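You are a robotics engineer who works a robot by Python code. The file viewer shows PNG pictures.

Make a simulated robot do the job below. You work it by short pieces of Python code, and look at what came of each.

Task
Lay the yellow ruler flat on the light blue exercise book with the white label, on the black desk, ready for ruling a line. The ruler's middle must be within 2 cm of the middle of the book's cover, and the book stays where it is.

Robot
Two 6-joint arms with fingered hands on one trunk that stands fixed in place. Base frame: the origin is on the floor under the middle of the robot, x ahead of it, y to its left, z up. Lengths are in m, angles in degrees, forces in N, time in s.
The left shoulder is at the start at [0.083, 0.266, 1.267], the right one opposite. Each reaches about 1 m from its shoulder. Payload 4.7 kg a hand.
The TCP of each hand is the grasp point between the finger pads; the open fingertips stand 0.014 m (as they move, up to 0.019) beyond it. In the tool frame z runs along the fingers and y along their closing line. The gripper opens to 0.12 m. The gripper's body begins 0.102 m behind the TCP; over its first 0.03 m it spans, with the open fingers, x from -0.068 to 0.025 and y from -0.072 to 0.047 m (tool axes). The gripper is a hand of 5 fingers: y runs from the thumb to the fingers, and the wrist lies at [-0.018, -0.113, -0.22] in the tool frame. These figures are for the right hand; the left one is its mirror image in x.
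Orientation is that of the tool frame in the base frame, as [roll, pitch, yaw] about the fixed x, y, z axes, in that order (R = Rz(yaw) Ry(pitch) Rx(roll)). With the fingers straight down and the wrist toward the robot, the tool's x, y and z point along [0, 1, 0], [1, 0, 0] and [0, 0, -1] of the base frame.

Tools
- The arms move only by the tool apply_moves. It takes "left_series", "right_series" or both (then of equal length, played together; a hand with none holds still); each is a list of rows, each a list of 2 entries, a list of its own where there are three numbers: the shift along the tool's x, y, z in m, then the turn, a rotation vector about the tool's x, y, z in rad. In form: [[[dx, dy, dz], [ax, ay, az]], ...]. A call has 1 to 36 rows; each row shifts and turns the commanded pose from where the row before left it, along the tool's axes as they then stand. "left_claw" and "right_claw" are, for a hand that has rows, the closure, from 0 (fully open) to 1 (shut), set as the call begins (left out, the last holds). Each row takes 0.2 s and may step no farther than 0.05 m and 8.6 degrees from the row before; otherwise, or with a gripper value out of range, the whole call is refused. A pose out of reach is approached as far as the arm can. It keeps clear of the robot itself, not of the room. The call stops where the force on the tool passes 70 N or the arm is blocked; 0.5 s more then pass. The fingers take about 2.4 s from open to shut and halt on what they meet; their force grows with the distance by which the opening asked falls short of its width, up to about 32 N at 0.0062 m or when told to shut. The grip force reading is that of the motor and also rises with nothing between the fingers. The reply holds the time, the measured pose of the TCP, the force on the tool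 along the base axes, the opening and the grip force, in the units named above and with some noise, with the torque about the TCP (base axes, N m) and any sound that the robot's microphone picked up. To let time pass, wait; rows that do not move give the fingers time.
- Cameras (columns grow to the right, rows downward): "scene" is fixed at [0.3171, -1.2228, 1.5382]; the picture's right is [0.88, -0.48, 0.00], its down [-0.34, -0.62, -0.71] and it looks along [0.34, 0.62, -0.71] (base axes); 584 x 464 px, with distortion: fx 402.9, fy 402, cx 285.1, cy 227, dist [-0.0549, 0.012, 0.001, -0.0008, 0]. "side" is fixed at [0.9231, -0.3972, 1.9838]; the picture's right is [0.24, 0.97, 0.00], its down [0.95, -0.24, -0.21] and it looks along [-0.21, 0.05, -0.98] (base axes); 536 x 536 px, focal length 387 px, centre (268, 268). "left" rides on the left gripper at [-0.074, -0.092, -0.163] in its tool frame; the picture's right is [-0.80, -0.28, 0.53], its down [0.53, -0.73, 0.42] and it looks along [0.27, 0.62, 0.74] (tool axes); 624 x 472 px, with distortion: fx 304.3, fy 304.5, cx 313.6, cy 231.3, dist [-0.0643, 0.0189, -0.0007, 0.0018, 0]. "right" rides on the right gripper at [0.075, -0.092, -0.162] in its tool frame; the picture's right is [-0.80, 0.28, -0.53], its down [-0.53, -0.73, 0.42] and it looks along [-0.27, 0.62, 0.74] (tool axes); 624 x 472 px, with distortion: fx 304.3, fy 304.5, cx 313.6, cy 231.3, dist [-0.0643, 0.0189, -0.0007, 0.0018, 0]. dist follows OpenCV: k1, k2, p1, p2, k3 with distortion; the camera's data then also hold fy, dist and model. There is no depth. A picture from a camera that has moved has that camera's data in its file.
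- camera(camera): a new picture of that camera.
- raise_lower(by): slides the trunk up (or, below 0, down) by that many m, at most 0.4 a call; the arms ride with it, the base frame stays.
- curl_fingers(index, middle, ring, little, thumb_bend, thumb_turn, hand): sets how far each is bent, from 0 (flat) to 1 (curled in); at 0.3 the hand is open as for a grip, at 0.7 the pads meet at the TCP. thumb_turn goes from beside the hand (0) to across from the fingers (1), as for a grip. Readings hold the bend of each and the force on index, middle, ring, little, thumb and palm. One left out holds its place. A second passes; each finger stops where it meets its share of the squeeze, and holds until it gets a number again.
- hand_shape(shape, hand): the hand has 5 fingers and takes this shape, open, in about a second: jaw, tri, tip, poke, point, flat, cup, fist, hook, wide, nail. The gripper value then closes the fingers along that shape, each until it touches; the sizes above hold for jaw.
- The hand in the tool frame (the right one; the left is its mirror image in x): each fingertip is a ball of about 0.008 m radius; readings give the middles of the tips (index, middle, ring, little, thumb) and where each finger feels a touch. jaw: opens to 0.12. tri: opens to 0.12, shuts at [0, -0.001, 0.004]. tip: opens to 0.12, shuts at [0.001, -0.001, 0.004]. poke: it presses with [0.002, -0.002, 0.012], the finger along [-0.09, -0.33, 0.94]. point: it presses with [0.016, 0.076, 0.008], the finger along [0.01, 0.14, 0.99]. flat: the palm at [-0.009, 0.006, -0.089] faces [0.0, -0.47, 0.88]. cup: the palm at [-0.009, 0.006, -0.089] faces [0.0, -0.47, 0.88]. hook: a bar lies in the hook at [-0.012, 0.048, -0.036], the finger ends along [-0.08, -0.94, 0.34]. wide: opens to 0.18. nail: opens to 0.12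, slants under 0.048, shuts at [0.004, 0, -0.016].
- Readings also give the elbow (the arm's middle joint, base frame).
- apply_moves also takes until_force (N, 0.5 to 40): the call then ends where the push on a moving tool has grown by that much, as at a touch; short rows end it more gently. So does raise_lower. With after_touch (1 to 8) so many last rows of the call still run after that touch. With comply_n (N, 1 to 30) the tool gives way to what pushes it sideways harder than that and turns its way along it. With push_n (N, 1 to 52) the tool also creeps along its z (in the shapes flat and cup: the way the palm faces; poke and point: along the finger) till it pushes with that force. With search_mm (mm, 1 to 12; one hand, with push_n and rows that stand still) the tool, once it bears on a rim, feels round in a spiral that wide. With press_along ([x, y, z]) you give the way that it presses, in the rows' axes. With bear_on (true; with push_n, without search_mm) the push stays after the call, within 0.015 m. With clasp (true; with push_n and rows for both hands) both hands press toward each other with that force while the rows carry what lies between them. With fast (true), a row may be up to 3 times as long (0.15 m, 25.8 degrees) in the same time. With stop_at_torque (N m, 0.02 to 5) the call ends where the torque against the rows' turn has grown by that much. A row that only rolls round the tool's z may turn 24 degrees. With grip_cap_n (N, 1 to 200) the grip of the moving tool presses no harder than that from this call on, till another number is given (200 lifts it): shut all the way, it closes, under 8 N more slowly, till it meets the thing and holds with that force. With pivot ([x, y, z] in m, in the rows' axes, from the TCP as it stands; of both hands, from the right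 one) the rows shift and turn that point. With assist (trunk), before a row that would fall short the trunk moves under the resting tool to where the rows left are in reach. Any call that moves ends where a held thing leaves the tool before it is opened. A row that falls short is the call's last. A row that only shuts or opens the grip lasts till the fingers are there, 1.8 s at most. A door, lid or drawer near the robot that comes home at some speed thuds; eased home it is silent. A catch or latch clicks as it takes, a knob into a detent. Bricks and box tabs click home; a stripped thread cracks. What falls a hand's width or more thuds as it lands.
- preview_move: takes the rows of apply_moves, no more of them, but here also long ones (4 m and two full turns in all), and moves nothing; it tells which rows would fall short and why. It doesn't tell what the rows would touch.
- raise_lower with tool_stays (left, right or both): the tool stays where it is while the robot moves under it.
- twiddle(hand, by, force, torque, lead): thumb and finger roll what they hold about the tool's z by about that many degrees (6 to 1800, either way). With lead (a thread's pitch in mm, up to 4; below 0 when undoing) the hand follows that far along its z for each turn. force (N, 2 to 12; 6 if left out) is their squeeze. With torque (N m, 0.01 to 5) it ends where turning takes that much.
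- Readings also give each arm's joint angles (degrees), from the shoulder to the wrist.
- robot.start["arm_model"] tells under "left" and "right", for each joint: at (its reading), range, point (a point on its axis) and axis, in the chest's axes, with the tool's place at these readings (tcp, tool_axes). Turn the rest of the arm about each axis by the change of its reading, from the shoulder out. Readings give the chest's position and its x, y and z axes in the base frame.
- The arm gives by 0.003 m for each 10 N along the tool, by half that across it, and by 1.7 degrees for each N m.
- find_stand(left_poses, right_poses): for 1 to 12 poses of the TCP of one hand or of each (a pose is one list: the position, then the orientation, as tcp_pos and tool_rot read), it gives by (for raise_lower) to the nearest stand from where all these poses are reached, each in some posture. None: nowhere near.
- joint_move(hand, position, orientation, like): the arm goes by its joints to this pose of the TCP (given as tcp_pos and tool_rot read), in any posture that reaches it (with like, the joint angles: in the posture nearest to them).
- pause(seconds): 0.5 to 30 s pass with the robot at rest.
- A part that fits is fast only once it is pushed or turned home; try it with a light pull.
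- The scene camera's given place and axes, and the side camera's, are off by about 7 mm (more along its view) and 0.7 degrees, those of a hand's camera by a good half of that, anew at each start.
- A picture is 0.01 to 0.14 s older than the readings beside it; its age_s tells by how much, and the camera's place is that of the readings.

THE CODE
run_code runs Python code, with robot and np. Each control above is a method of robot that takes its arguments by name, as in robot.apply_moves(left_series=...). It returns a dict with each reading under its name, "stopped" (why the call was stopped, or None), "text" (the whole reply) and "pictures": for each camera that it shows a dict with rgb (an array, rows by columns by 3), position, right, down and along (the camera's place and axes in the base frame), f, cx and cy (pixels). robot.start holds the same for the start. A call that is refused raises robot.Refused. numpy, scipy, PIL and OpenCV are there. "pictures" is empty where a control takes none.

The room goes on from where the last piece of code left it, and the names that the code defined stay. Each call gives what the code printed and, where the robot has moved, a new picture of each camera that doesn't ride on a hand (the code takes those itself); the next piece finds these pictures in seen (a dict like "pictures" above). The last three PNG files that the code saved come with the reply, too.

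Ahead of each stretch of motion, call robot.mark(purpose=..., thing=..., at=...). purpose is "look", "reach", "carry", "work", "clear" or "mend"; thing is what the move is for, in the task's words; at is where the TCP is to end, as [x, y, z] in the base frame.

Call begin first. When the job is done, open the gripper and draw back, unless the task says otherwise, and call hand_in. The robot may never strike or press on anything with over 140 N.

Request:
begin()

```text
The code runs in /workdir/runs/start0.
clock: 0.0
left_tcp_pos: [0.7283, 0.2656, 0.9359]
left_tool_rot: [-179.9, 0.0, 90.0]
left_ft_force: [0.1, 0.1, 0.1]
left_torque: [-0.03, 0.02, 0.01]
left_grip_width: 0.1197
left_finger_force: 0.1
left_shape: jaw
left_bend: [0.3, 0.3, 0.3, 0.3, 0.3, 0.97]
left_finger forces: [0.1, 0.0, 0.0, 0.1, 0.0, 0.0]
left_fingertips: [[-0.0072, 0.0677, 0.0038], [0.0138, 0.0682, 0.0055], [0.0333, 0.0694, -0.0001], [0.0509, 0.0673, -0.0226], [-0.0003, -0.0686, 0.0031]]
left_joint angles: [36.6, 15.2, 0.0, 99.9, 11.8, -97.9, 12.2]
left_elbow: [0.3632, 0.3462, 0.9562]
right_tcp_pos: [0.4704, -0.5301, 0.9991]
right_tool_rot: [-179.9, -0.1, 90.1]
right_ft_force: [-0.6, 0.0, -0.6]
right_torque: [0.0, 0.0, -0.01]
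right_grip_width: 0.1197
right_finger_force: 0.1
right_shape: jaw
right_bend: [0.3, 0.3, 0.3, 0.3, 0.3, 0.97]
right_finger forces: [0.0, 0.0, 0.1, 0.0, 0.0, 0.0]
right_fingertips: [[0.0074, 0.0672, 0.0035], [-0.0126, 0.0678, 0.0046], [-0.0324, 0.069, 0.0], [-0.0515, 0.0669, -0.0226], [-0.0004, -0.0691, 0.0031]]
right_joint angles: [-17.3, 100.3, 0.0, 126.7, 59.0, -41.9, 50.6]
right_elbow: [0.0791, -0.6869, 1.3319]
trunk travel left (down, up): [-0.739, 0.201]
chest position: [0.0046, -0.0034, 1.2618]
chest axes: [[1.0, 0.0002, -0.0034], [-0.0002, 1.0, 0.0015], [0.0034, -0.0015, 1.0]]
at 0 s; pictures: scene, side
```

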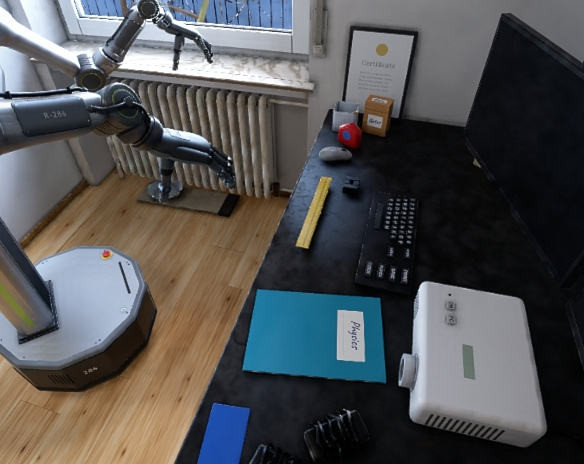

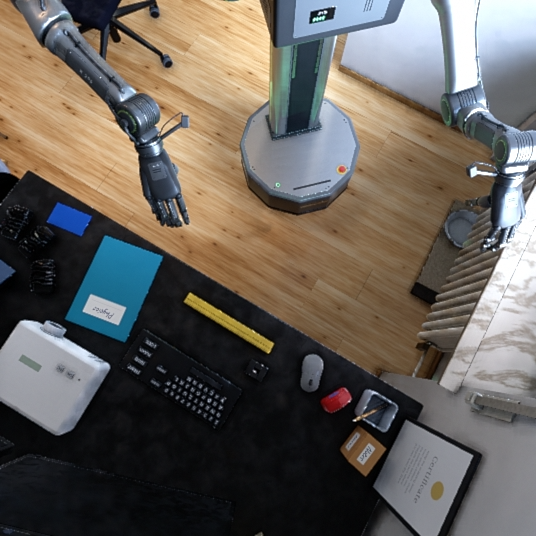

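```python
from PIL import Image
import cv2
print(robot.start.keys())
for k,p in robot.start['pictures'].items():
    print(k,{a:b for a,b in p.items() if a!='rgb'})
print(robot.start['arm_model'])
P=robot.start['pictures']
def crop(rgb,box,s,name):
    im=Image.fromarray(rgb).crop(box)
    im=im.resize((im.width*s,im.height*s),Image.BICUBIC)
    im.save(name)
crop(P['scene']['rgb'],(220,150,420,400),5,'a.png')
crop(P['side']['rgb'],(50,220,290,380),5,'b.png')
```

```text
dict_keys(['stopped', 'text', 'clock', 'left_tcp_pos', 'left_tool_rot', 'left_ft_force', 'left_torque', 'left_grip_width', 'left_finger_force', 'left_shape', 'left_bend', 'left_finger forces', 'left_fingertips', 'left_joint angles', 'left_elbow', 'right_tcp_pos', 'right_tool_rot', 'right_ft_force', 'right_torque', 'right_grip_width', 'right_finger_force', 'right_shape', 'right_bend', 'right_finger forces', 'right_fingertips', 'right_joint angles', 'right_elbow', 'trunk travel left (down, up)', 'chest position', 'chest axes', 'pictures', 'arm_model'])
scene {'position': array([ 0.3171, -1.2228,  1.5382]), 'right': array([ 0.8787, -0.4774,  0.    ]), 'down': array([-0.3374, -0.621 , -0.7075]), 'along': array([ 0.3378,  0.6216, -0.7067]), 'f': 402.9, 'cx': 285.1, 'cy': 227.0, 'fy': 402.0, 'dist': array([-0.0549,  0.012 ,  0.001 , -0.0008,  0.    ]), 'model': 'radial', 'age_s': 0.123}
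right {'position': array([ 0.3794, -0.4575,  1.1616]), 'right': array([ 0.281 , -0.8046,  0.5231]), 'down': array([-0.7326, -0.5319, -0.4246]), 'along': array([ 0.6199, -0.264 , -0.739 ]), 'f': 304.3, 'cx': 313.6, 'cy': 231.3, 'fy': 304.5, 'dist': array([-0.0643,  0.0189, -0.0007,  0.0018,  0.    ]), 'model': 'radial', 'age_s': 0.022}
left {'position': array([0.6363, 0.1911, 1.0979]), 'right': array([-0.2782, -0.8043, -0.5252]), 'down': array([-0.733 ,  0.5311, -0.425 ]), 'along': array([ 0.6207,  0.2667, -0.7372]), 'f': 304.3, 'cx': 313.6, 'cy': 231.3, 'fy': 304.5, 'dist': array([-0.0643,  0.0189, -0.0007,  0.0018,  0.    ]), 'model': 'radial', 'age_s': 0.05}
side {'position': array([ 0.9231, -0.3972,  1.9838]), 'right': array([0.2422, 0.9702, 0.    ]), 'down': array([ 0.9477, -0.2366, -0.2144]), 'along': array([-0.208 ,  0.0519, -0.9767]), 'f': 386.9, 'cx': 268.0, 'cy': 268.0, 'age_s': 0.061}
{'left': {'at': [36.57, 15.21, 0.0, 99.91, 11.79, -97.92, 12.19], 'range': [[-66.0, 170.0], [-23.0, 147.0], [0.0, 0.0], [2.0, 144.0], [-164.0, 164.0], [-115.0, 115.0], [-172.0, 172.0]], 'point': [[0.0657, 0.1932, 0.0003], [0.079, 0.2674, 0.0044], [0.1556, 0.2934, -0.0949], [0.3603, 0.3484, -0.3081], [0.4554, 0.3323, -0.2569], [0.6076, 0.2863, -0.1023], [0.6409, 0.2862, -0.146]], 'axis': [[0.001, -0.9558, -0.2941], [0.8011, -0.1752, 0.5723], [0.0, 0.0, 0.0], [-0.0197, -0.9634, -0.2675], [-0.6862, 0.2076, -0.6972], [-0.1678, -0.9777, -0.126], [-0.6065, 0.0017, 0.7951]], 'slides': [False, False, False, False, False, False, False], 'tcp': [0.7223, 0.268, -0.3219], 'tool_axes': [[-0.0001, 1.0, -0.0022], [1.0, 0.0002, 0.0059], [0.0059, -0.0022, -1.0]]}, 'right': {'at': [-17.32, 100.33, 0.0, 126.7, 59.01, -41.9, 50.57], 'range': [[-66.0, 170.0], [-23.0, 147.0], [0.0, 0.0], [2.0, 144.0],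 [-164.0, 164.0], [-115.0, 115.0], [-172.0, 172.0]], 'point': [[0.0657, -0.1894, 0.0008], [0.059, -0.2646, 0.0019], [0.0544, -0.3904, 0.0257], [0.0745, -0.6867, 0.0721], [0.1743, -0.6601, 0.0364], [0.3489, -0.5457, -0.0381], [0.3822, -0.5457, -0.0819]], 'axis': [[-0.001, -0.9549, 0.297], [-0.9556, 0.0884, 0.281], [0.0, 0.0, 0.0], [0.2923, 0.1674, 0.9416], [0.7878, 0.516, -0.3363], [0.6153, -0.6339, 0.4686], [0.6055, -0.0007, -0.7959]], 'slides': [False, False, False, False, False, False, False], 'tcp': [0.4633, -0.5281, -0.2579], 'tool_axes': [[-0.0008, 1.0, -0.0015], [1.0, 0.0008, 0.0046], [0.0046, -0.0015, -1.0]]}}
at 0 s; pictures: a.png, b.png
```

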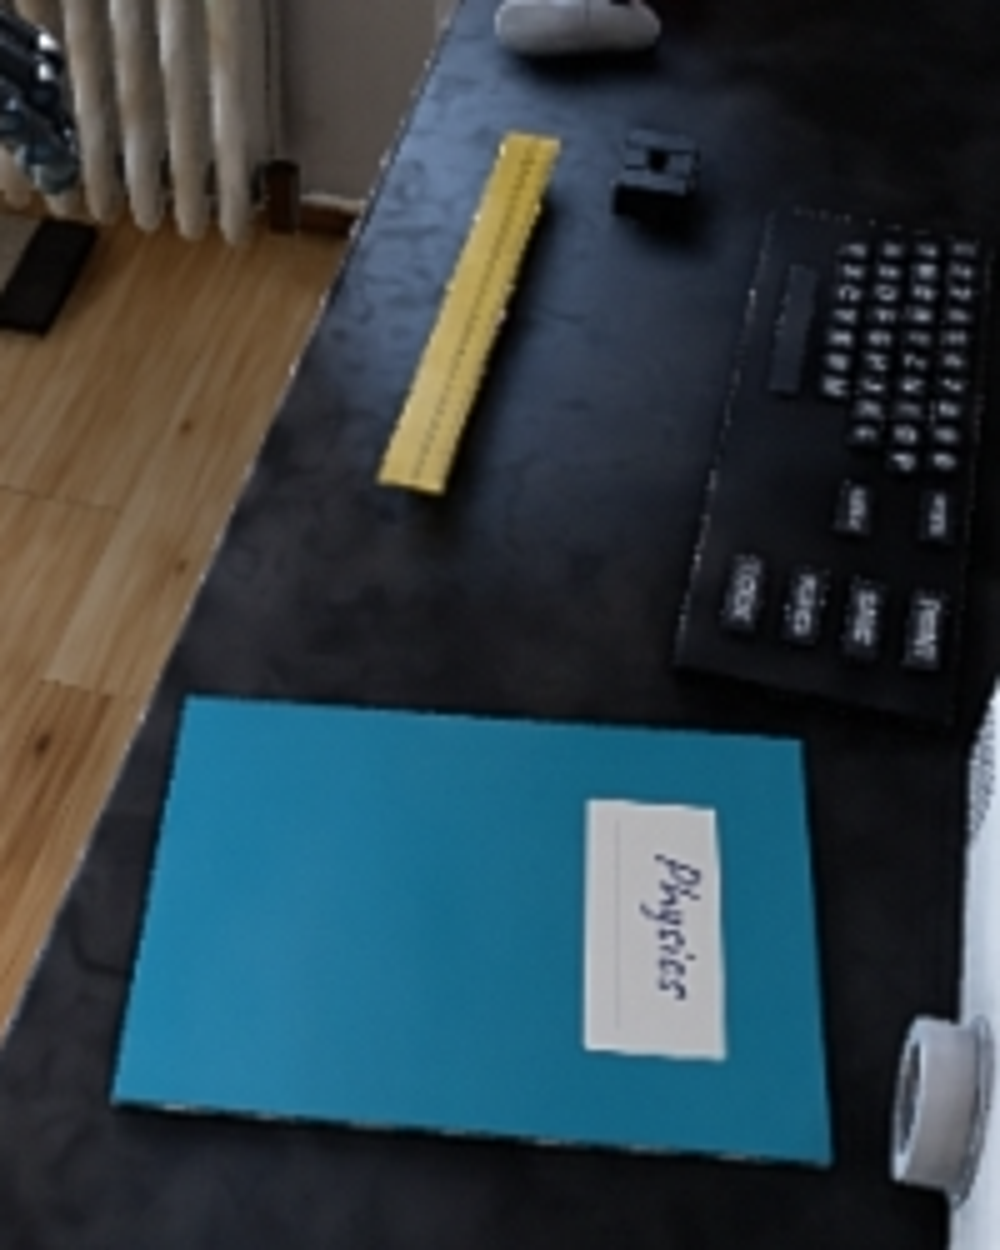

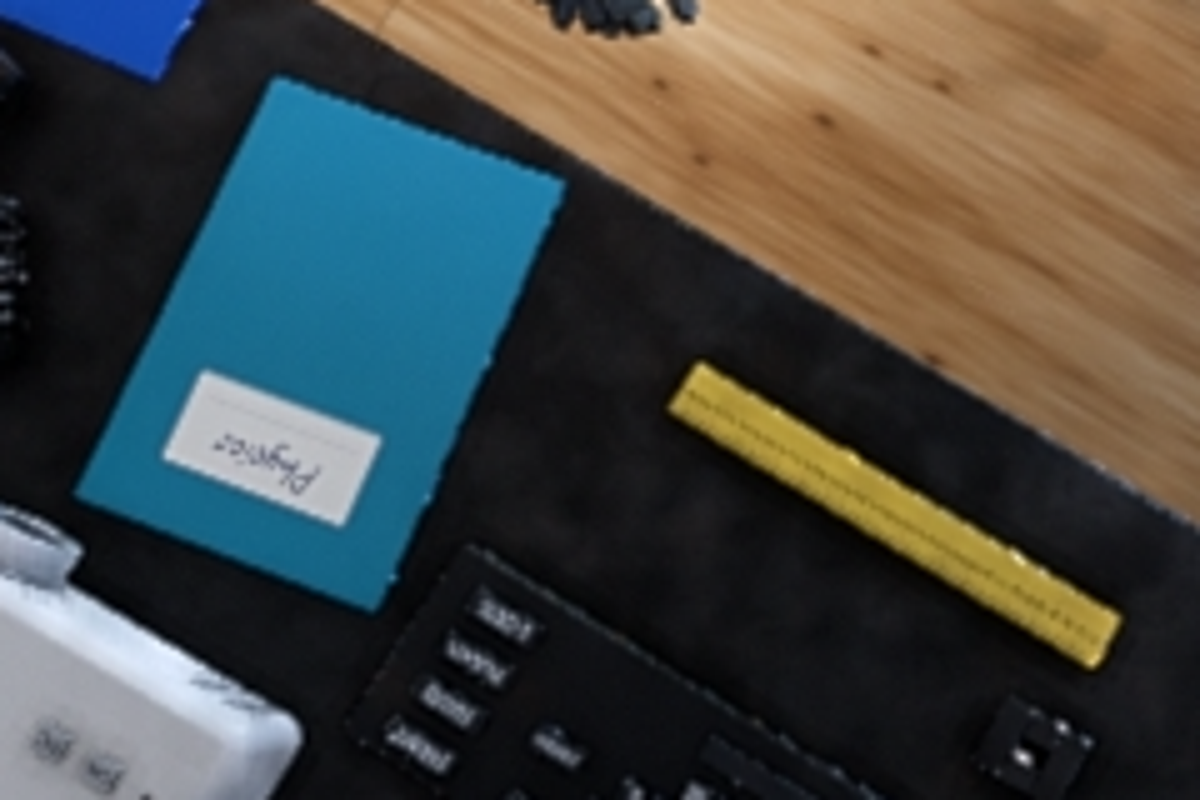

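```python
from scipy.spatial.transform import Rotation as Rot
def ray(p,u,v):
    fy=p.get('fy',p['f'])
    K=np.array([[p['f'],0,p['cx']],[0,fy,p['cy']],[0,0,1]])
    d=np.array(p.get('dist',np.zeros(5)),float)
    xy=cv2.undistortPoints(np.array([[[u,v]]],float),K,d)[0,0]
    r=xy[0]*np.array(p['right'])+xy[1]*np.array(p['down'])+np.array(p['along'])
    return np.array(p['position']),r/np.linalg.norm(r)
def proj(p,X):
    X=np.atleast_2d(X).astype(float)
    Rm=np.array([p['right'],p['down'],p['along']])
    c=(X-p['position'])@Rm.T
    fy=p.get('fy',p['f'])
    K=np.array([[p['f'],0,p['cx']],[0,fy,p['cy']],[0,0,1]])
    d=np.array(p.get('dist',np.zeros(5)),float)
    return cv2.projectPoints(c,np.zeros(3),np.zeros(3),K,d)[0][:,0]
def tri(obs):
    A=np.zeros((3,3));b=np.zeros(3);rs=[]
    for p,u,v in obs:
        o,r=ray(p,u,v);M=np.eye(3)-np.outer(r,r);A+=M;b+=M@o;rs.append((o,M))
    X=np.linalg.solve(A,b)
    return X,[round(float(np.linalg.norm(M@(X-o))),4) for o,M in rs]
def onz(p,u,v,z):
    o,r=ray(p,u,v);return o+r*(z-o[2])/r[2]
sc=lambda x,y:(220+x/5-0.5,150+y/5-0.5)
sd=lambda x,y:(50+x/5-0.5,220+y/5-0.5)
pairs={'b1':((187,696),(568,181)),'b2':((802,741),(375,612)),'b3':((832,1162),(75,495)),'b4':((112,1100),(276,75)),
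'r1':((378,482),(698,360)),'r2':((443,493),(667,409)),'r3':((560,140),(1097,670)),'r4':((507,133),(1125,620)),
'l1':((588,799),(381,436)),'l2':((716,809),(343,526)),'l3':((726,1059),(163,456)),'l4':((585,1049),(204,370))}
T={}
for k,(a,b) in pairs.items():
    X,e=tri([(P['scene'],*sc(*a)),(P['side'],*sd(*b))]);T[k]=X;print(k,X.round(4),e)
Image.fromarray(P['right']['rgb']).resize((1248,944),Image.BICUBIC).save('a.png')
Image.fromarray(P['left']['rgb']).resize((1248,944),Image.BICUBIC).save('b.png')
```

```text
b1 [ 0.5352 -0.6637  0.729 ] [0.0059, 0.0059]
b2 [ 0.7831 -0.8342  0.7339] [0.0047, 0.0047]
b3 [ 0.6635 -1.0084  0.7359] [0.0048, 0.0048]
b4 [ 0.4157 -0.8401  0.7326] [0.0055, 0.0055]
r1 [ 0.6788 -0.6004  0.7497] [0.0059, 0.0059]
r2 [ 0.7047 -0.6254  0.7513] [0.0051, 0.0051]
r3 [ 0.9289 -0.3975  0.7458] [0.0042, 0.0042]
r4 [ 0.9038 -0.3732  0.7442] [0.0048, 0.0048]
l1 [ 0.6738 -0.8118  0.7342] [0.0051, 0.0051]
l2 [ 0.7244 -0.8452  0.7331] [0.0045, 0.0045]
l3 [ 0.6524 -0.9501  0.7354] [0.0049, 0.0049]
l4 [ 0.603  -0.9167  0.7338] [0.0049, 0.0049]
at 0 s; pictures: a.png, b.png
```

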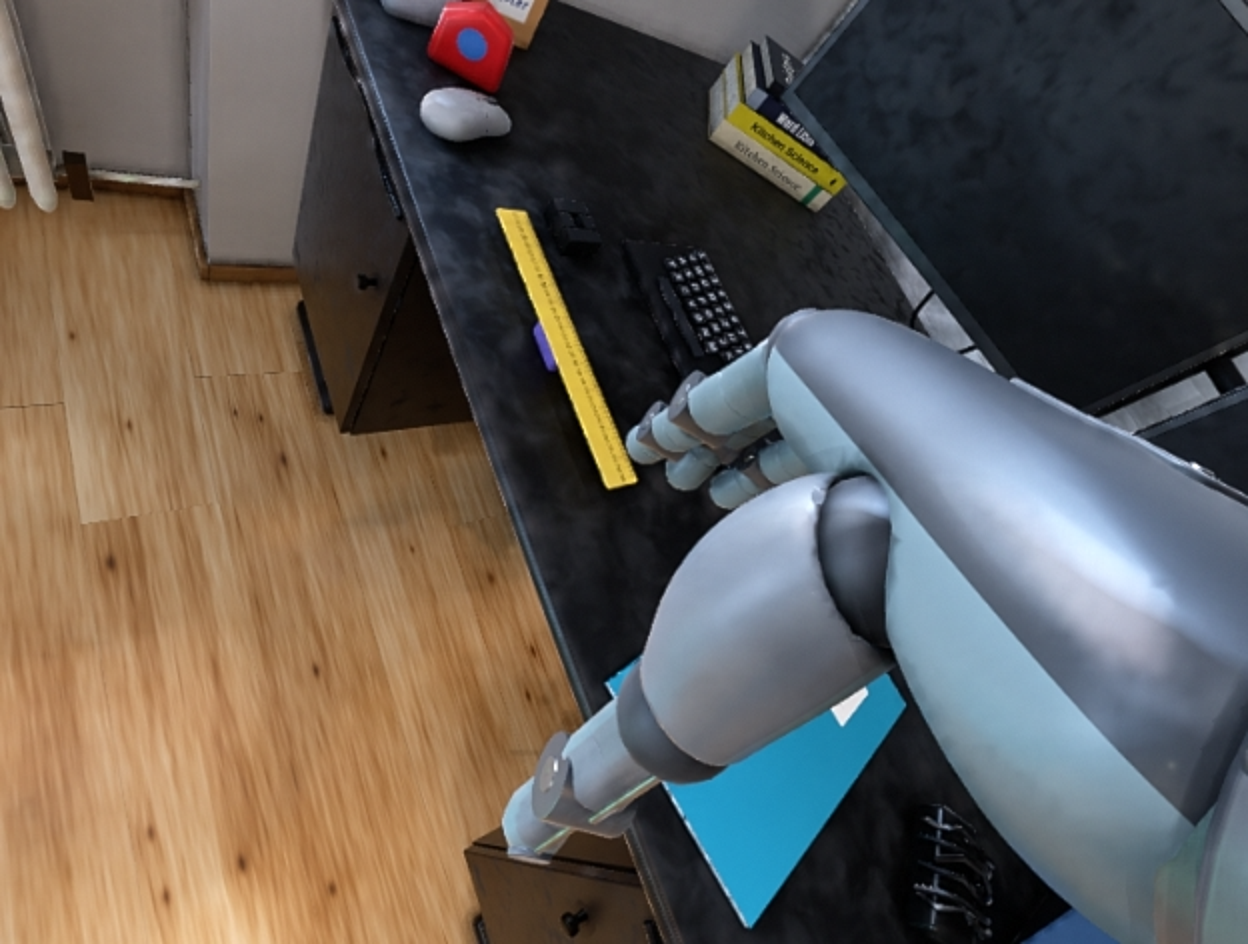

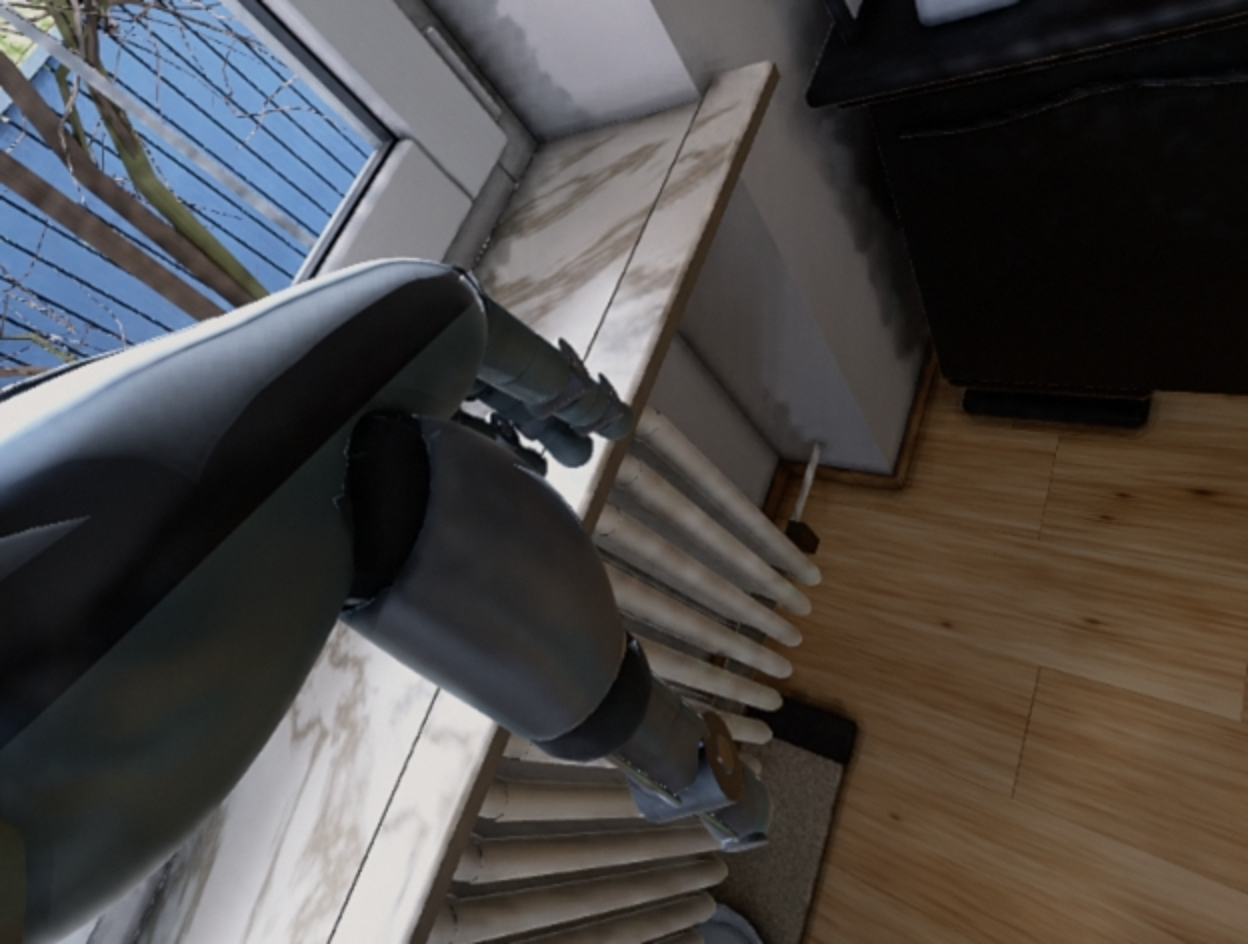

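```python
def avg(cam,n=6):
    ps=[robot.camera(camera=cam)['pictures'][cam] for _ in range(n)]
    p=dict(ps[-1]);p['rgb']=np.mean([q['rgb'].astype(float) for q in ps],0).round().astype(np.uint8)
    p['position']=np.mean([q['position'] for q in ps],0)
    for k in('right','down','along'): p[k]=np.mean([q[k] for q in ps],0)
    return p
A0={c:avg(c) for c in('scene','side','right')}
def crop(rgb,box,s,name,g=1.0):
    a=(255*(rgb/255.)**g).astype(np.uint8)
    im=Image.fromarray(a).crop(box)
    im=im.resize((im.width*s,im.height*s),Image.BICUBIC)
    im.save(name)
crop(A0['right']['rgb'],(220,90,340,260),7,'a.png',0.7)
crop(A0['scene']['rgb'],(275,165,365,260),12,'b.png',0.7)
crop(A0['side']['rgb'],(175,280,285,365),11,'c.png',0.7)
```

```text
at 0 s; pictures: a.png, b.png, c.png
```

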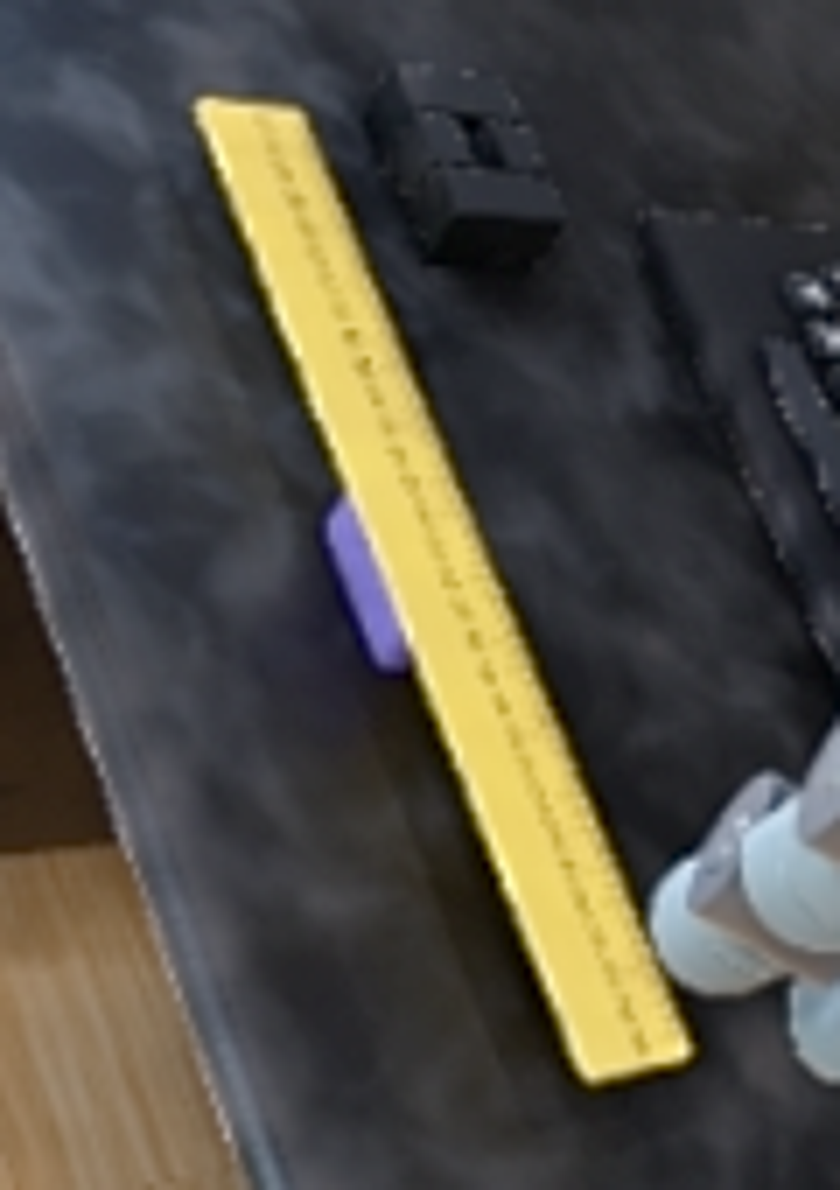

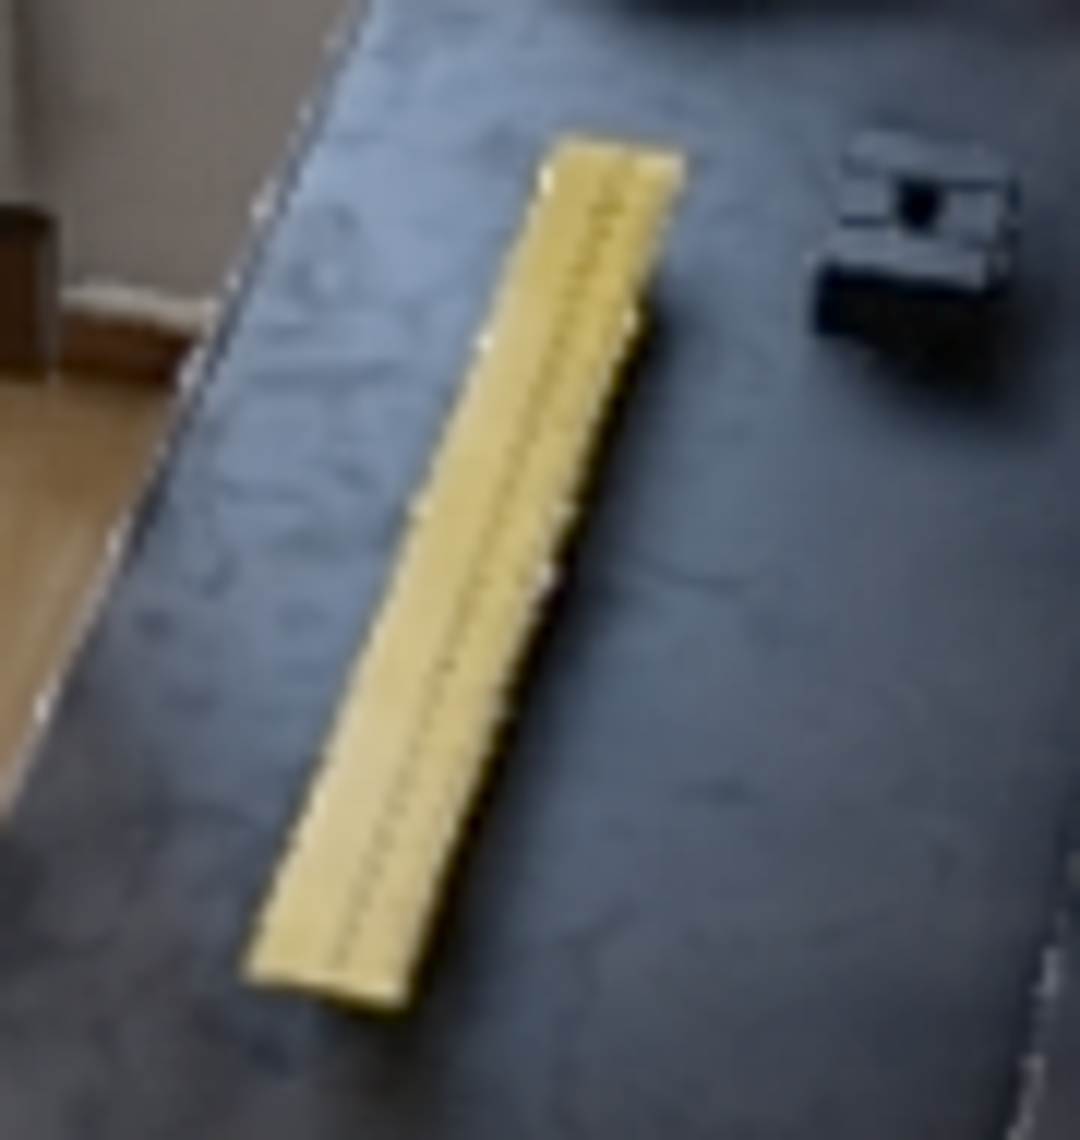

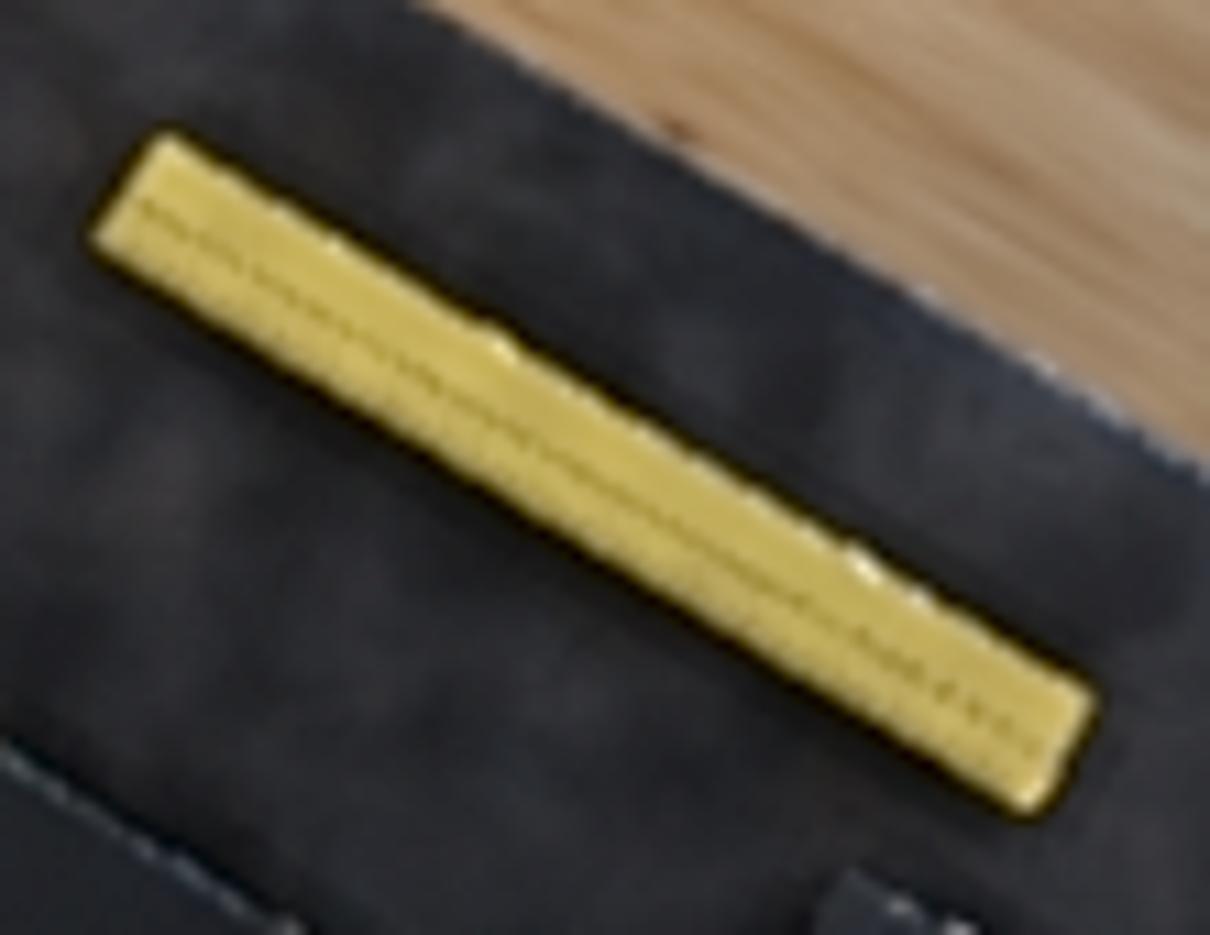

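```python
from scipy.optimize import least_squares
cr=lambda x,y:(220+x/7-.5,90+y/7-.5)
cs=lambda x,y:(275+x/12-.5,165+y/12-.5)
cd=lambda x,y:(175+x/11-.5,280+y/11-.5)
h2=lambda x,y:(x/2-.5,y/2-.5)
obs={
'r1':{'right':cr(585,1088),'scene':cs(240,978),'side':cd(166,125)},
'r2':{'right':cr(697,1056),'scene':cs(408,1006),'side':cd(86,240)},
'r3':{'right':cr(304,102),'scene':cs(690,152),'side':cd(1033,822)},
'r4':{'right':cr(192,97),'scene':cs(556,137),'side':cd(1104,698)},
}
for k in ('b1','b2','b3','b4','l1','l2','l3','l4'):
    obs[k]={'scene':sc(*pairs[k][0]),'side':sd(*pairs[k][1])}
obs['b1']['right']=h2(605,683);obs['b4']['right']=h2(750,926);obs['b3']['right']=h2(906,706)
def pert(p,d):
    q=dict(p);Rm=Rot.from_rotvec(d[3:6]).as_matrix()
    q['position']=p['position']+d[:3]
    for k in('right','down','along'):q[k]=Rm@p[k]
    return q
def BA(cams,obs,sig,pxs=0.5):
    cn=list(cams);pn=list(obs)
    X0=[tri([(cams[c],*uv) for c,uv in obs[k].items()])[0] for k in pn]
    def f(x):
        r=[];C={}
        for i,c in enumerate(cn):
            d=x[6*i:6*i+6];C[c]=pert(cams[c],d);r+=list(d[:3]/sig[c][0])+list(d[3:]/np.radians(sig[c][1]))
        for j,k in enumerate(pn):
            X=x[6*len(cn)+3*j:][:3]
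            for c,uv in obs[k].items(): r+=list((proj(C[c],X)[0]-uv)/pxs)
        return np.array(r)
    s=least_squares(f,np.r_[np.zeros(6*len(cn)),np.ravel(X0)],x_scale=0.01)
    C={c:pert(cams[c],s.x[6*i:6*i+6]) for i,c in enumerate(cn)}
    for i,c in enumerate(cn):print(c,(s.x[6*i:6*i+3]*1000).round(1),np.degrees(s.x[6*i+3:6*i+6]).round(2))
    print('rms',np.sqrt(np.mean(s.fun**2)))
    return C,{k:s.x[6*len(cn)+3*j:][:3] for j,k in enumerate(pn)}
C,X=BA(A0,obs,{'scene':(.005,.45),'side':(.005,.45),'right':(.003,.25)})
for k,v in X.items():print(k,v.round(4))
rc=np.mean([X[k] for k in('r1','r2','r3','r4')],0);bc=np.mean([X[k] for k in('b1','b2','b3','b4')],0)
ra=(X['r3']+X['r4']-X['r1']-X['r2'])/2
print(rc,bc,np.linalg.norm(ra),np.degrees(np.arctan2(ra[1],ra[0])),np.linalg.norm(X['r1']-X['r2']),np.linalg.norm(X['r3']-X['r4']))
ba=(X['b2']+X['b3']-X['b1']-X['b4'])/2;bb=(X['b1']+X['b2']-X['b3']-X['b4'])/2
print(np.linalg.norm(ba),np.degrees(np.arctan2(ba[1],ba[0])),np.linalg.norm(bb),np.degrees(np.arctan2(bb[1],bb[0])))
u=ra/np.linalg.norm(ra);v=np.cross(u,[0,0,1])
for z in(.725,.73,.735):
  for px in[(325,525),(380,672),(345,495),(410,670)]:
    e=onz(C['right'],*cr(*px),z)-rc;print(z,px,round(e@u,4),round(e@v,4))
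```

```text
scene [-0.   0.7 -0.2] [ 0.3  -0.07 -0.1 ]
side [ 2.7  1.  -1.1] [-0.08 -0.4  -0.06]
right [-0.9 -0.6  0.5] [-0.02  0.02  0.04]
rms 0.4103495324560245
r1 [ 0.6849 -0.596   0.7498]
r2 [ 0.7127 -0.6221  0.7506]
r3 [ 0.9376 -0.3966  0.7511]
r4 [ 0.9103 -0.3708  0.7489]
b1 [ 0.5416 -0.6606  0.7282]
b2 [ 0.7905 -0.8312  0.733 ]
b3 [ 0.6697 -1.0061  0.7336]
b4 [ 0.4232 -0.8369  0.7311]
l1 [ 0.681  -0.8086  0.733 ]
l2 [ 0.7315 -0.8421  0.7319]
l3 [ 0.6595 -0.9472  0.7329]
l4 [ 0.6098 -0.9136  0.7314]
[ 0.81136223 -0.49636911  0.75009064] [ 0.60625561 -0.83367682  0.73147577] 0.31858719724699147 45.03623911945568 0.03816881684926078 0.03759181100378586
0.3004058314467336 -34.44074389394108 0.21249708649634014 55.74724806002443
0.725 (325, 525) 0.0253 -0.012
0.725 (380, 672) -0.0235 -0.0128
0.725 (345, 495) 0.0355 -0.0015
0.725 (410, 670) -0.0234 -0.0028
0.73 (325, 525) 0.0218 -0.0157
0.73 (380, 672) -0.0264 -0.0164
0.73 (345, 495) 0.0319 -0.0053
0.73 (410, 670) -0.0263 -0.0066
0.735 (325, 525) 0.0183 -0.0193
0.735 (380, 672) -0.0293 -0.0201
0.735 (345, 495) 0.0283 -0.0091
0.735 (410, 670) -0.0292 -0.0104
at 0 s; pictures: none, as the robot has not moved
```

```python
def Rof(rpy): return Rot.from_euler('xyz',rpy,degrees=True)
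def state(n=8):
    rs=[robot.camera(camera='side') for _ in range(n)]
    p=np.mean([r['right_tcp_pos'] for r in rs],0)
    R=Rot.concatenate([Rof(r['right_tool_rot']) for r in rs]).mean()
    return p,R,rs[-1]
def rows_from(p0,R0,poses):
    rows=[];p,R=np.array(p0),R0
    for q,S in poses:
        rows.append([list(map(float,R.inv().apply(q-p))),list(map(float,(R.inv()*S).as_rotvec()))]);p,R=q,S
    return rows
def smooth(t): return t*t*(3-2*t)
def bez(ps,t):
    ps=[np.array(p,float) for p in ps]
    while len(ps)>1: ps=[a+(b-a)*t for a,b in zip(ps[:-1],ps[1:])]
    return ps[0]
def path(ctrl,R0,R1,n):
    ts=np.linspace(0,1,400);pts=np.array([bez(ctrl,t) for t in ts])
    s=np.r_[0,np.cumsum(np.linalg.norm(np.diff(pts,axis=0),axis=1))];s/=max(s[-1],1e-9)
    rv=(R0.inv()*R1).as_rotvec();out=[]
    for i in range(1,n+1):
        w=smooth(i/n);out.append((bez(ctrl,np.interp(w,s,ts)),R0*Rot.from_rotvec(rv*w)))
    return out
p0,R0,r=state();print(p0,R0.as_euler('xyz',degrees=True))
Rg=Rof([180,0,45]);Rp=Rof([180,0,55.6])
poses=[(rc+[0,0,.08],Rg),(rc,Rg),(rc+[0,0,.08],Rg),(bc+[0,0,.08],Rp),(bc+[0,0,.01],Rp),(bc+[-.04,.03,.16],Rp)]
print(robot.preview_move(right_series=rows_from(p0,R0,poses))['text'])
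im=A0['side']['rgb'].copy();im=(255*(im/255.)**.6).astype(np.uint8)
im=cv2.resize(im[180:420,0:300],None,fx=4,fy=4,interpolation=cv2.INTER_CUBIC)
ub=bb/np.linalg.norm(bb);vb=ba/np.linalg.norm(ba)
q=proj(C['side'],[bc+ub*.16*a+vb*.018*b for a,b in[(1,1),(1,-1),(-1,-1),(-1,1)]])
cv2.polylines(im,[((q+.5-[0,180])*4).astype(np.int32)],True,(255,0,0),1)
Image.fromarray(im).save('a.png')
```

```text
Traceback (most recent call last):
  File "code5", line 25, in <module>
    p0,R0,r=state();print(p0,R0.as_euler('xyz',degrees=True))
            ~~~~~^^
  File "code5", line 5, in state
    p=np.mean([r['right_tcp_pos'] for r in rs],0)
               ~^^^^^^^^^^^^^^^^^
KeyError: 'right_tcp_pos'
at 0 s; pictures: none, as the robot has not moved
```

```python
r=robot.camera(camera='right');print(r.keys(),r['text'])
p0=np.array(robot.start['right_tcp_pos']);R0=Rof(robot.start['right_tool_rot'])
Rg=Rof([180,0,45]);Rp=Rof([180,0,55.6])
poses=[(rc+[0,0,.08],Rg),(rc,Rg),(rc+[0,0,.08],Rg),(bc+[0,0,.08],Rp),(bc+[0,0,.01],Rp),(bc+[-.04,.03,.16],Rp)]
print(robot.preview_move(right_series=rows_from(p0,R0,poses))['text'])
im=A0['side']['rgb'].copy();im=(255*(im/255.)**.6).astype(np.uint8)
im=cv2.resize(im[180:420,0:300],None,fx=4,fy=4,interpolation=cv2.INTER_CUBIC)
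ub=bb/np.linalg.norm(bb);vb=ba/np.linalg.norm(ba)
q=proj(C['side'],[bc+ub*.16*a+vb*.018*b for a,b in[(1,1),(1,-1),(-1,-1),(-1,1)]])
cv2.polylines(im,[((q+.5-[0,180])*4).astype(np.int32)],True,(255,0,0),1)
Image.fromarray(im).save('a.png')
```

```text
dict_keys(['stopped', 'text', 'taken', 'pictures']) taken
every row is in reach
right fingertips at the last pose, as now bent (base frame): [[0.623, -0.837, 0.89], [0.612, -0.854, 0.889], [0.602, -0.871, 0.894], [0.59, -0.884, 0.916], [0.506, -0.765, 0.891]]
at 0 s; pictures: scene, side, a.png
```

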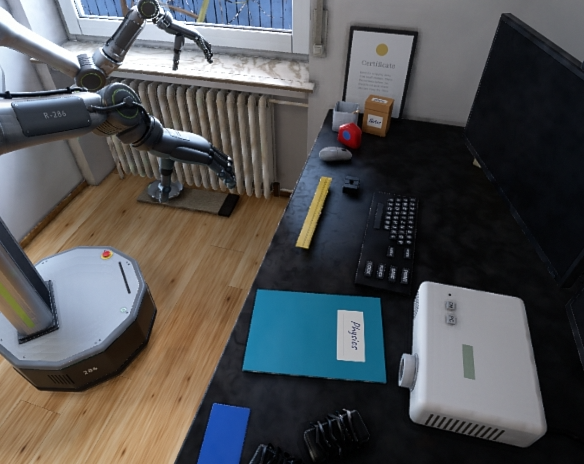

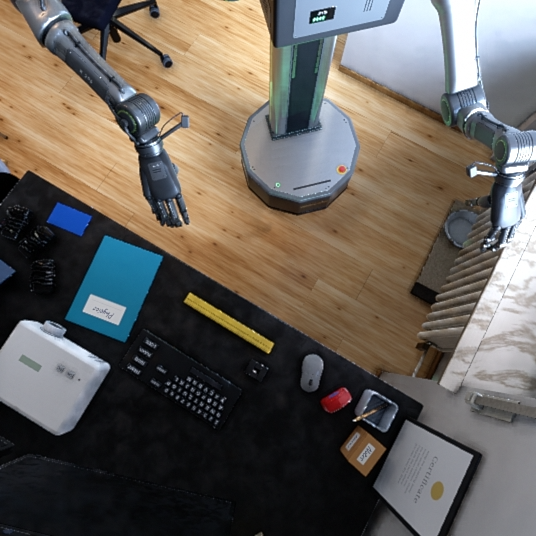

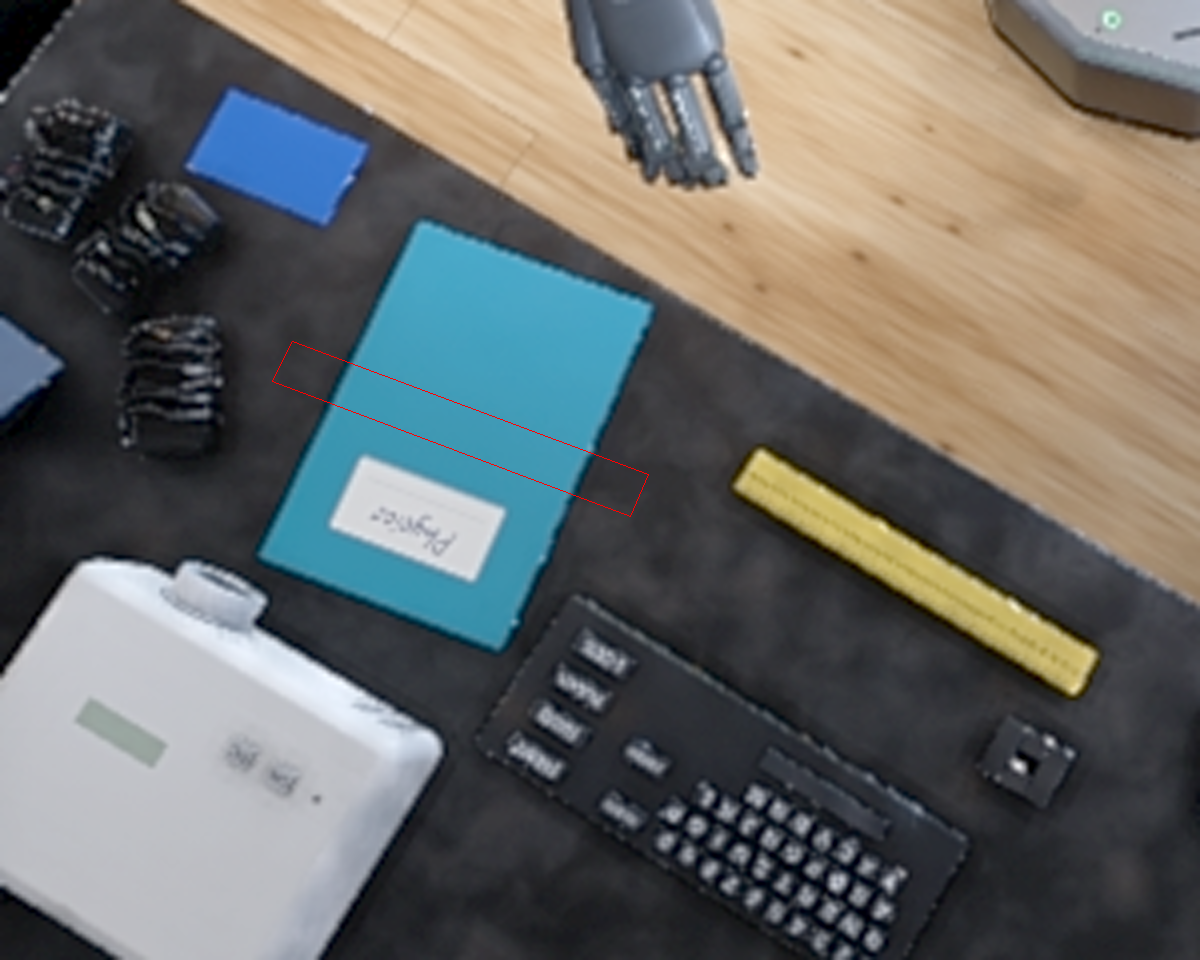

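```python
pre=rc+[0,0,.06]
robot.mark(purpose='reach',thing='yellow ruler',at=[float(a) for a in pre])
r=robot.hand_shape(shape='tri',hand='right')
print(r['right_fingertips'],r['right_tcp_pos'],r['right_tool_rot'])
p0=(p0+np.array(r['right_tcp_pos']))/2;R0=Rof([180,0,90])
ps=path([p0,[pre[0]-.03,pre[1],p0[2]-.03],pre],R0,Rg,15)
r=robot.apply_moves(right_series=rows_from(p0,R0,ps),right_claw=0.5)
print(r['text']);cmd=(pre,Rg)
A1={'right':avg('right')}
Image.fromarray(A1['right']['rgb']).resize((1248,944),Image.BICUBIC).save('a.png')
```

```text
[[0.0104, 0.0683, 0.0038], [-0.0113, 0.0685, 0.0043], [-0.0303, -0.009, -0.0642], [-0.0433, -0.0107, -0.0666], [0.0009, -0.0687, 0.0025]] [0.4693, -0.5312, 0.9995] [-179.8, -0.1, 90.0]
clock: 5.1
left_tcp_pos: [0.7289, 0.2656, 0.9345]
left_tool_rot: [-179.9, -0.1, 90.0]
left_ft_force: [0.2, -0.1, 0.2]
left_torque: [-0.02, 0.05, 0.0]
left_grip_width: 0.1197
left_finger_force: 0.0
left_shape: jaw
left_bend: [0.3, 0.3, 0.3, 0.3, 0.3, 0.97]
left_finger forces: [0.1, 0.0, 0.0, 0.0, 0.0, 0.1]
left_fingertips: [[-0.0072, 0.0677, 0.0038], [0.0138, 0.0682, 0.0055], [0.0333, 0.0694, -0.0001], [0.0509, 0.0673, -0.0226], [-0.0003, -0.0686, 0.0031]]
left_joint angles: [36.5, 15.1, 0.0, 100.3, 11.6, -98.3, 12.2]
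left_elbow: [0.3612, 0.3437, 0.9534]
right_tcp_pos: [0.8074, -0.4963, 0.8127]
right_tool_rot: [-179.7, 0.0, 45.3]
right_ft_force: [0.4, -0.3, -0.3]
right_torque: [-0.01, -0.02, 0.01]
right_grip_width: 0.0591
right_finger_force: 0.0
right_shape: tri
right_bend: [0.5, 0.5, 0.95, 0.96, 0.51, 1.0]
right_finger forces: [0.0, 0.0, 0.0, 0.1, 0.0, 0.1]
right_fingertips: [[0.0096, 0.0379, 0.0051], [-0.0106, 0.0379, 0.0053], [-0.0303, -0.008, -0.0659], [-0.0428, -0.0103, -0.0745], [0.0001, -0.0384, 0.0034]]
right_joint angles: [40.7, 25.5, 0.0, 60.1, -1.7, -74.7, 45.0]
right_elbow: [0.3868, -0.41, 0.999]
right joints allow a turn about the tool's z of: [40.0, -80.0]
trunk travel left (down, up): [-0.739, 0.201]
chest position: [0.0049, -0.0002, 1.2623]
chest axes: [[1.0, 0.0, -0.0049], [0.0, 1.0, 0.0006], [0.0049, -0.0006, 1.0]]
at 5 s; pictures: scene, side, a.png
```

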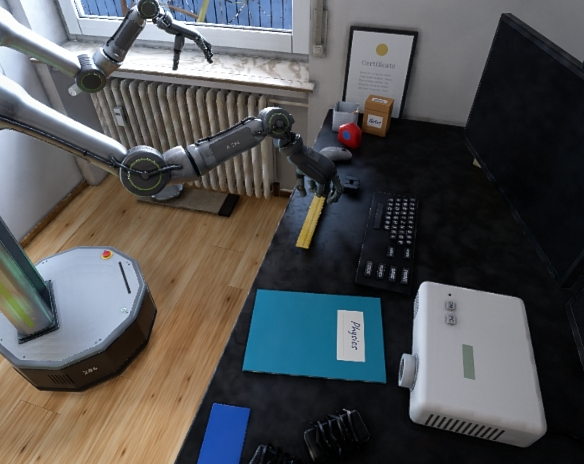

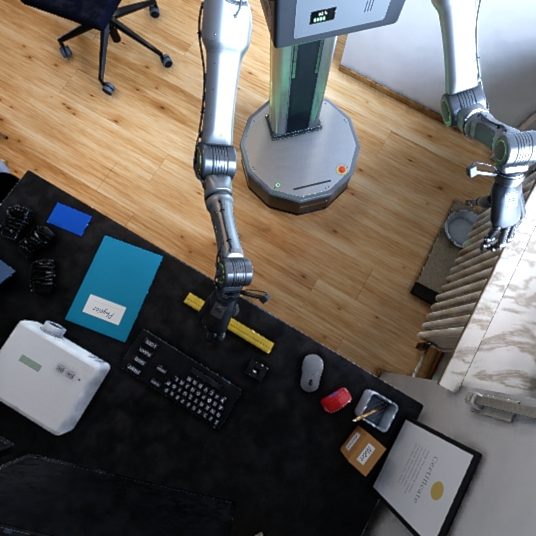

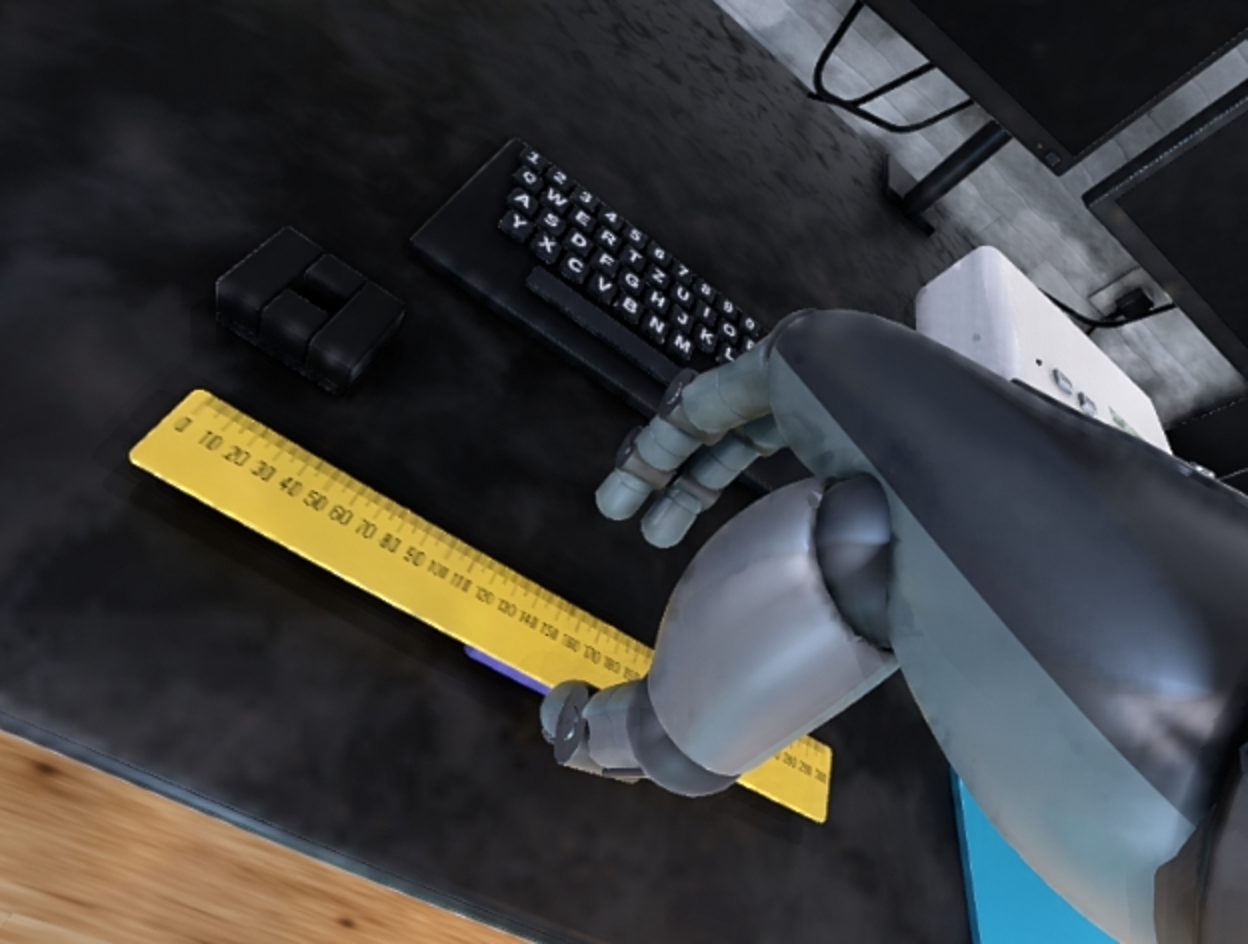

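```python
p=A1['right'];print({k:v for k,v in p.items() if k!='rgb'})
crop(p['rgb'],(55,185,175,275),10,'a.png')
crop(p['rgb'],(350,350,430,420),12,'b.png')
tips=np.array(r['right_fingertips']);tp=np.array(r['right_tcp_pos']);Rt=Rof(r['right_tool_rot'])
q=proj(p,tp+Rt.apply(tips));print(q)
im=cv2.resize((255*(p['rgb'][210:400,210:380]/255.)**.7).astype(np.uint8),None,fx=6,fy=6,interpolation=cv2.INTER_CUBIC)
for i in(0,1,4):
    d=np.linalg.norm(tp+Rt.apply(tips[i])-p['position'])
    c=((q[i]+.5-[210,210])*6).round().astype(int)
    cv2.circle(im,(int(c[0]),int(c[1])),int(304*.008/d*6),(255,0,0),1)
Image.fromarray(im).save('c.png')
```

```text
{'position': array([ 0.7944, -0.3793,  0.9752]), 'right': array([-0.3671, -0.7697,  0.5223]), 'down': array([-0.8951,  0.1397, -0.4234]), 'along': array([ 0.2529, -0.623 , -0.7402]), 'f': 304.3, 'cx': 313.6, 'cy': 231.3, 'fy': 304.5, 'dist': array([-0.0643,  0.0189, -0.0007,  0.0018,  0.    ]), 'model': 'radial', 'age_s': 0.031}
[[314.33351523 245.27475211]
 [335.99645879 259.41510883]
 [427.57907984 300.28553421]
 [458.88037415 311.42946117]
 [292.85945472 352.27027618]]
at 5 s; pictures: a.png, b.png, c.png
```

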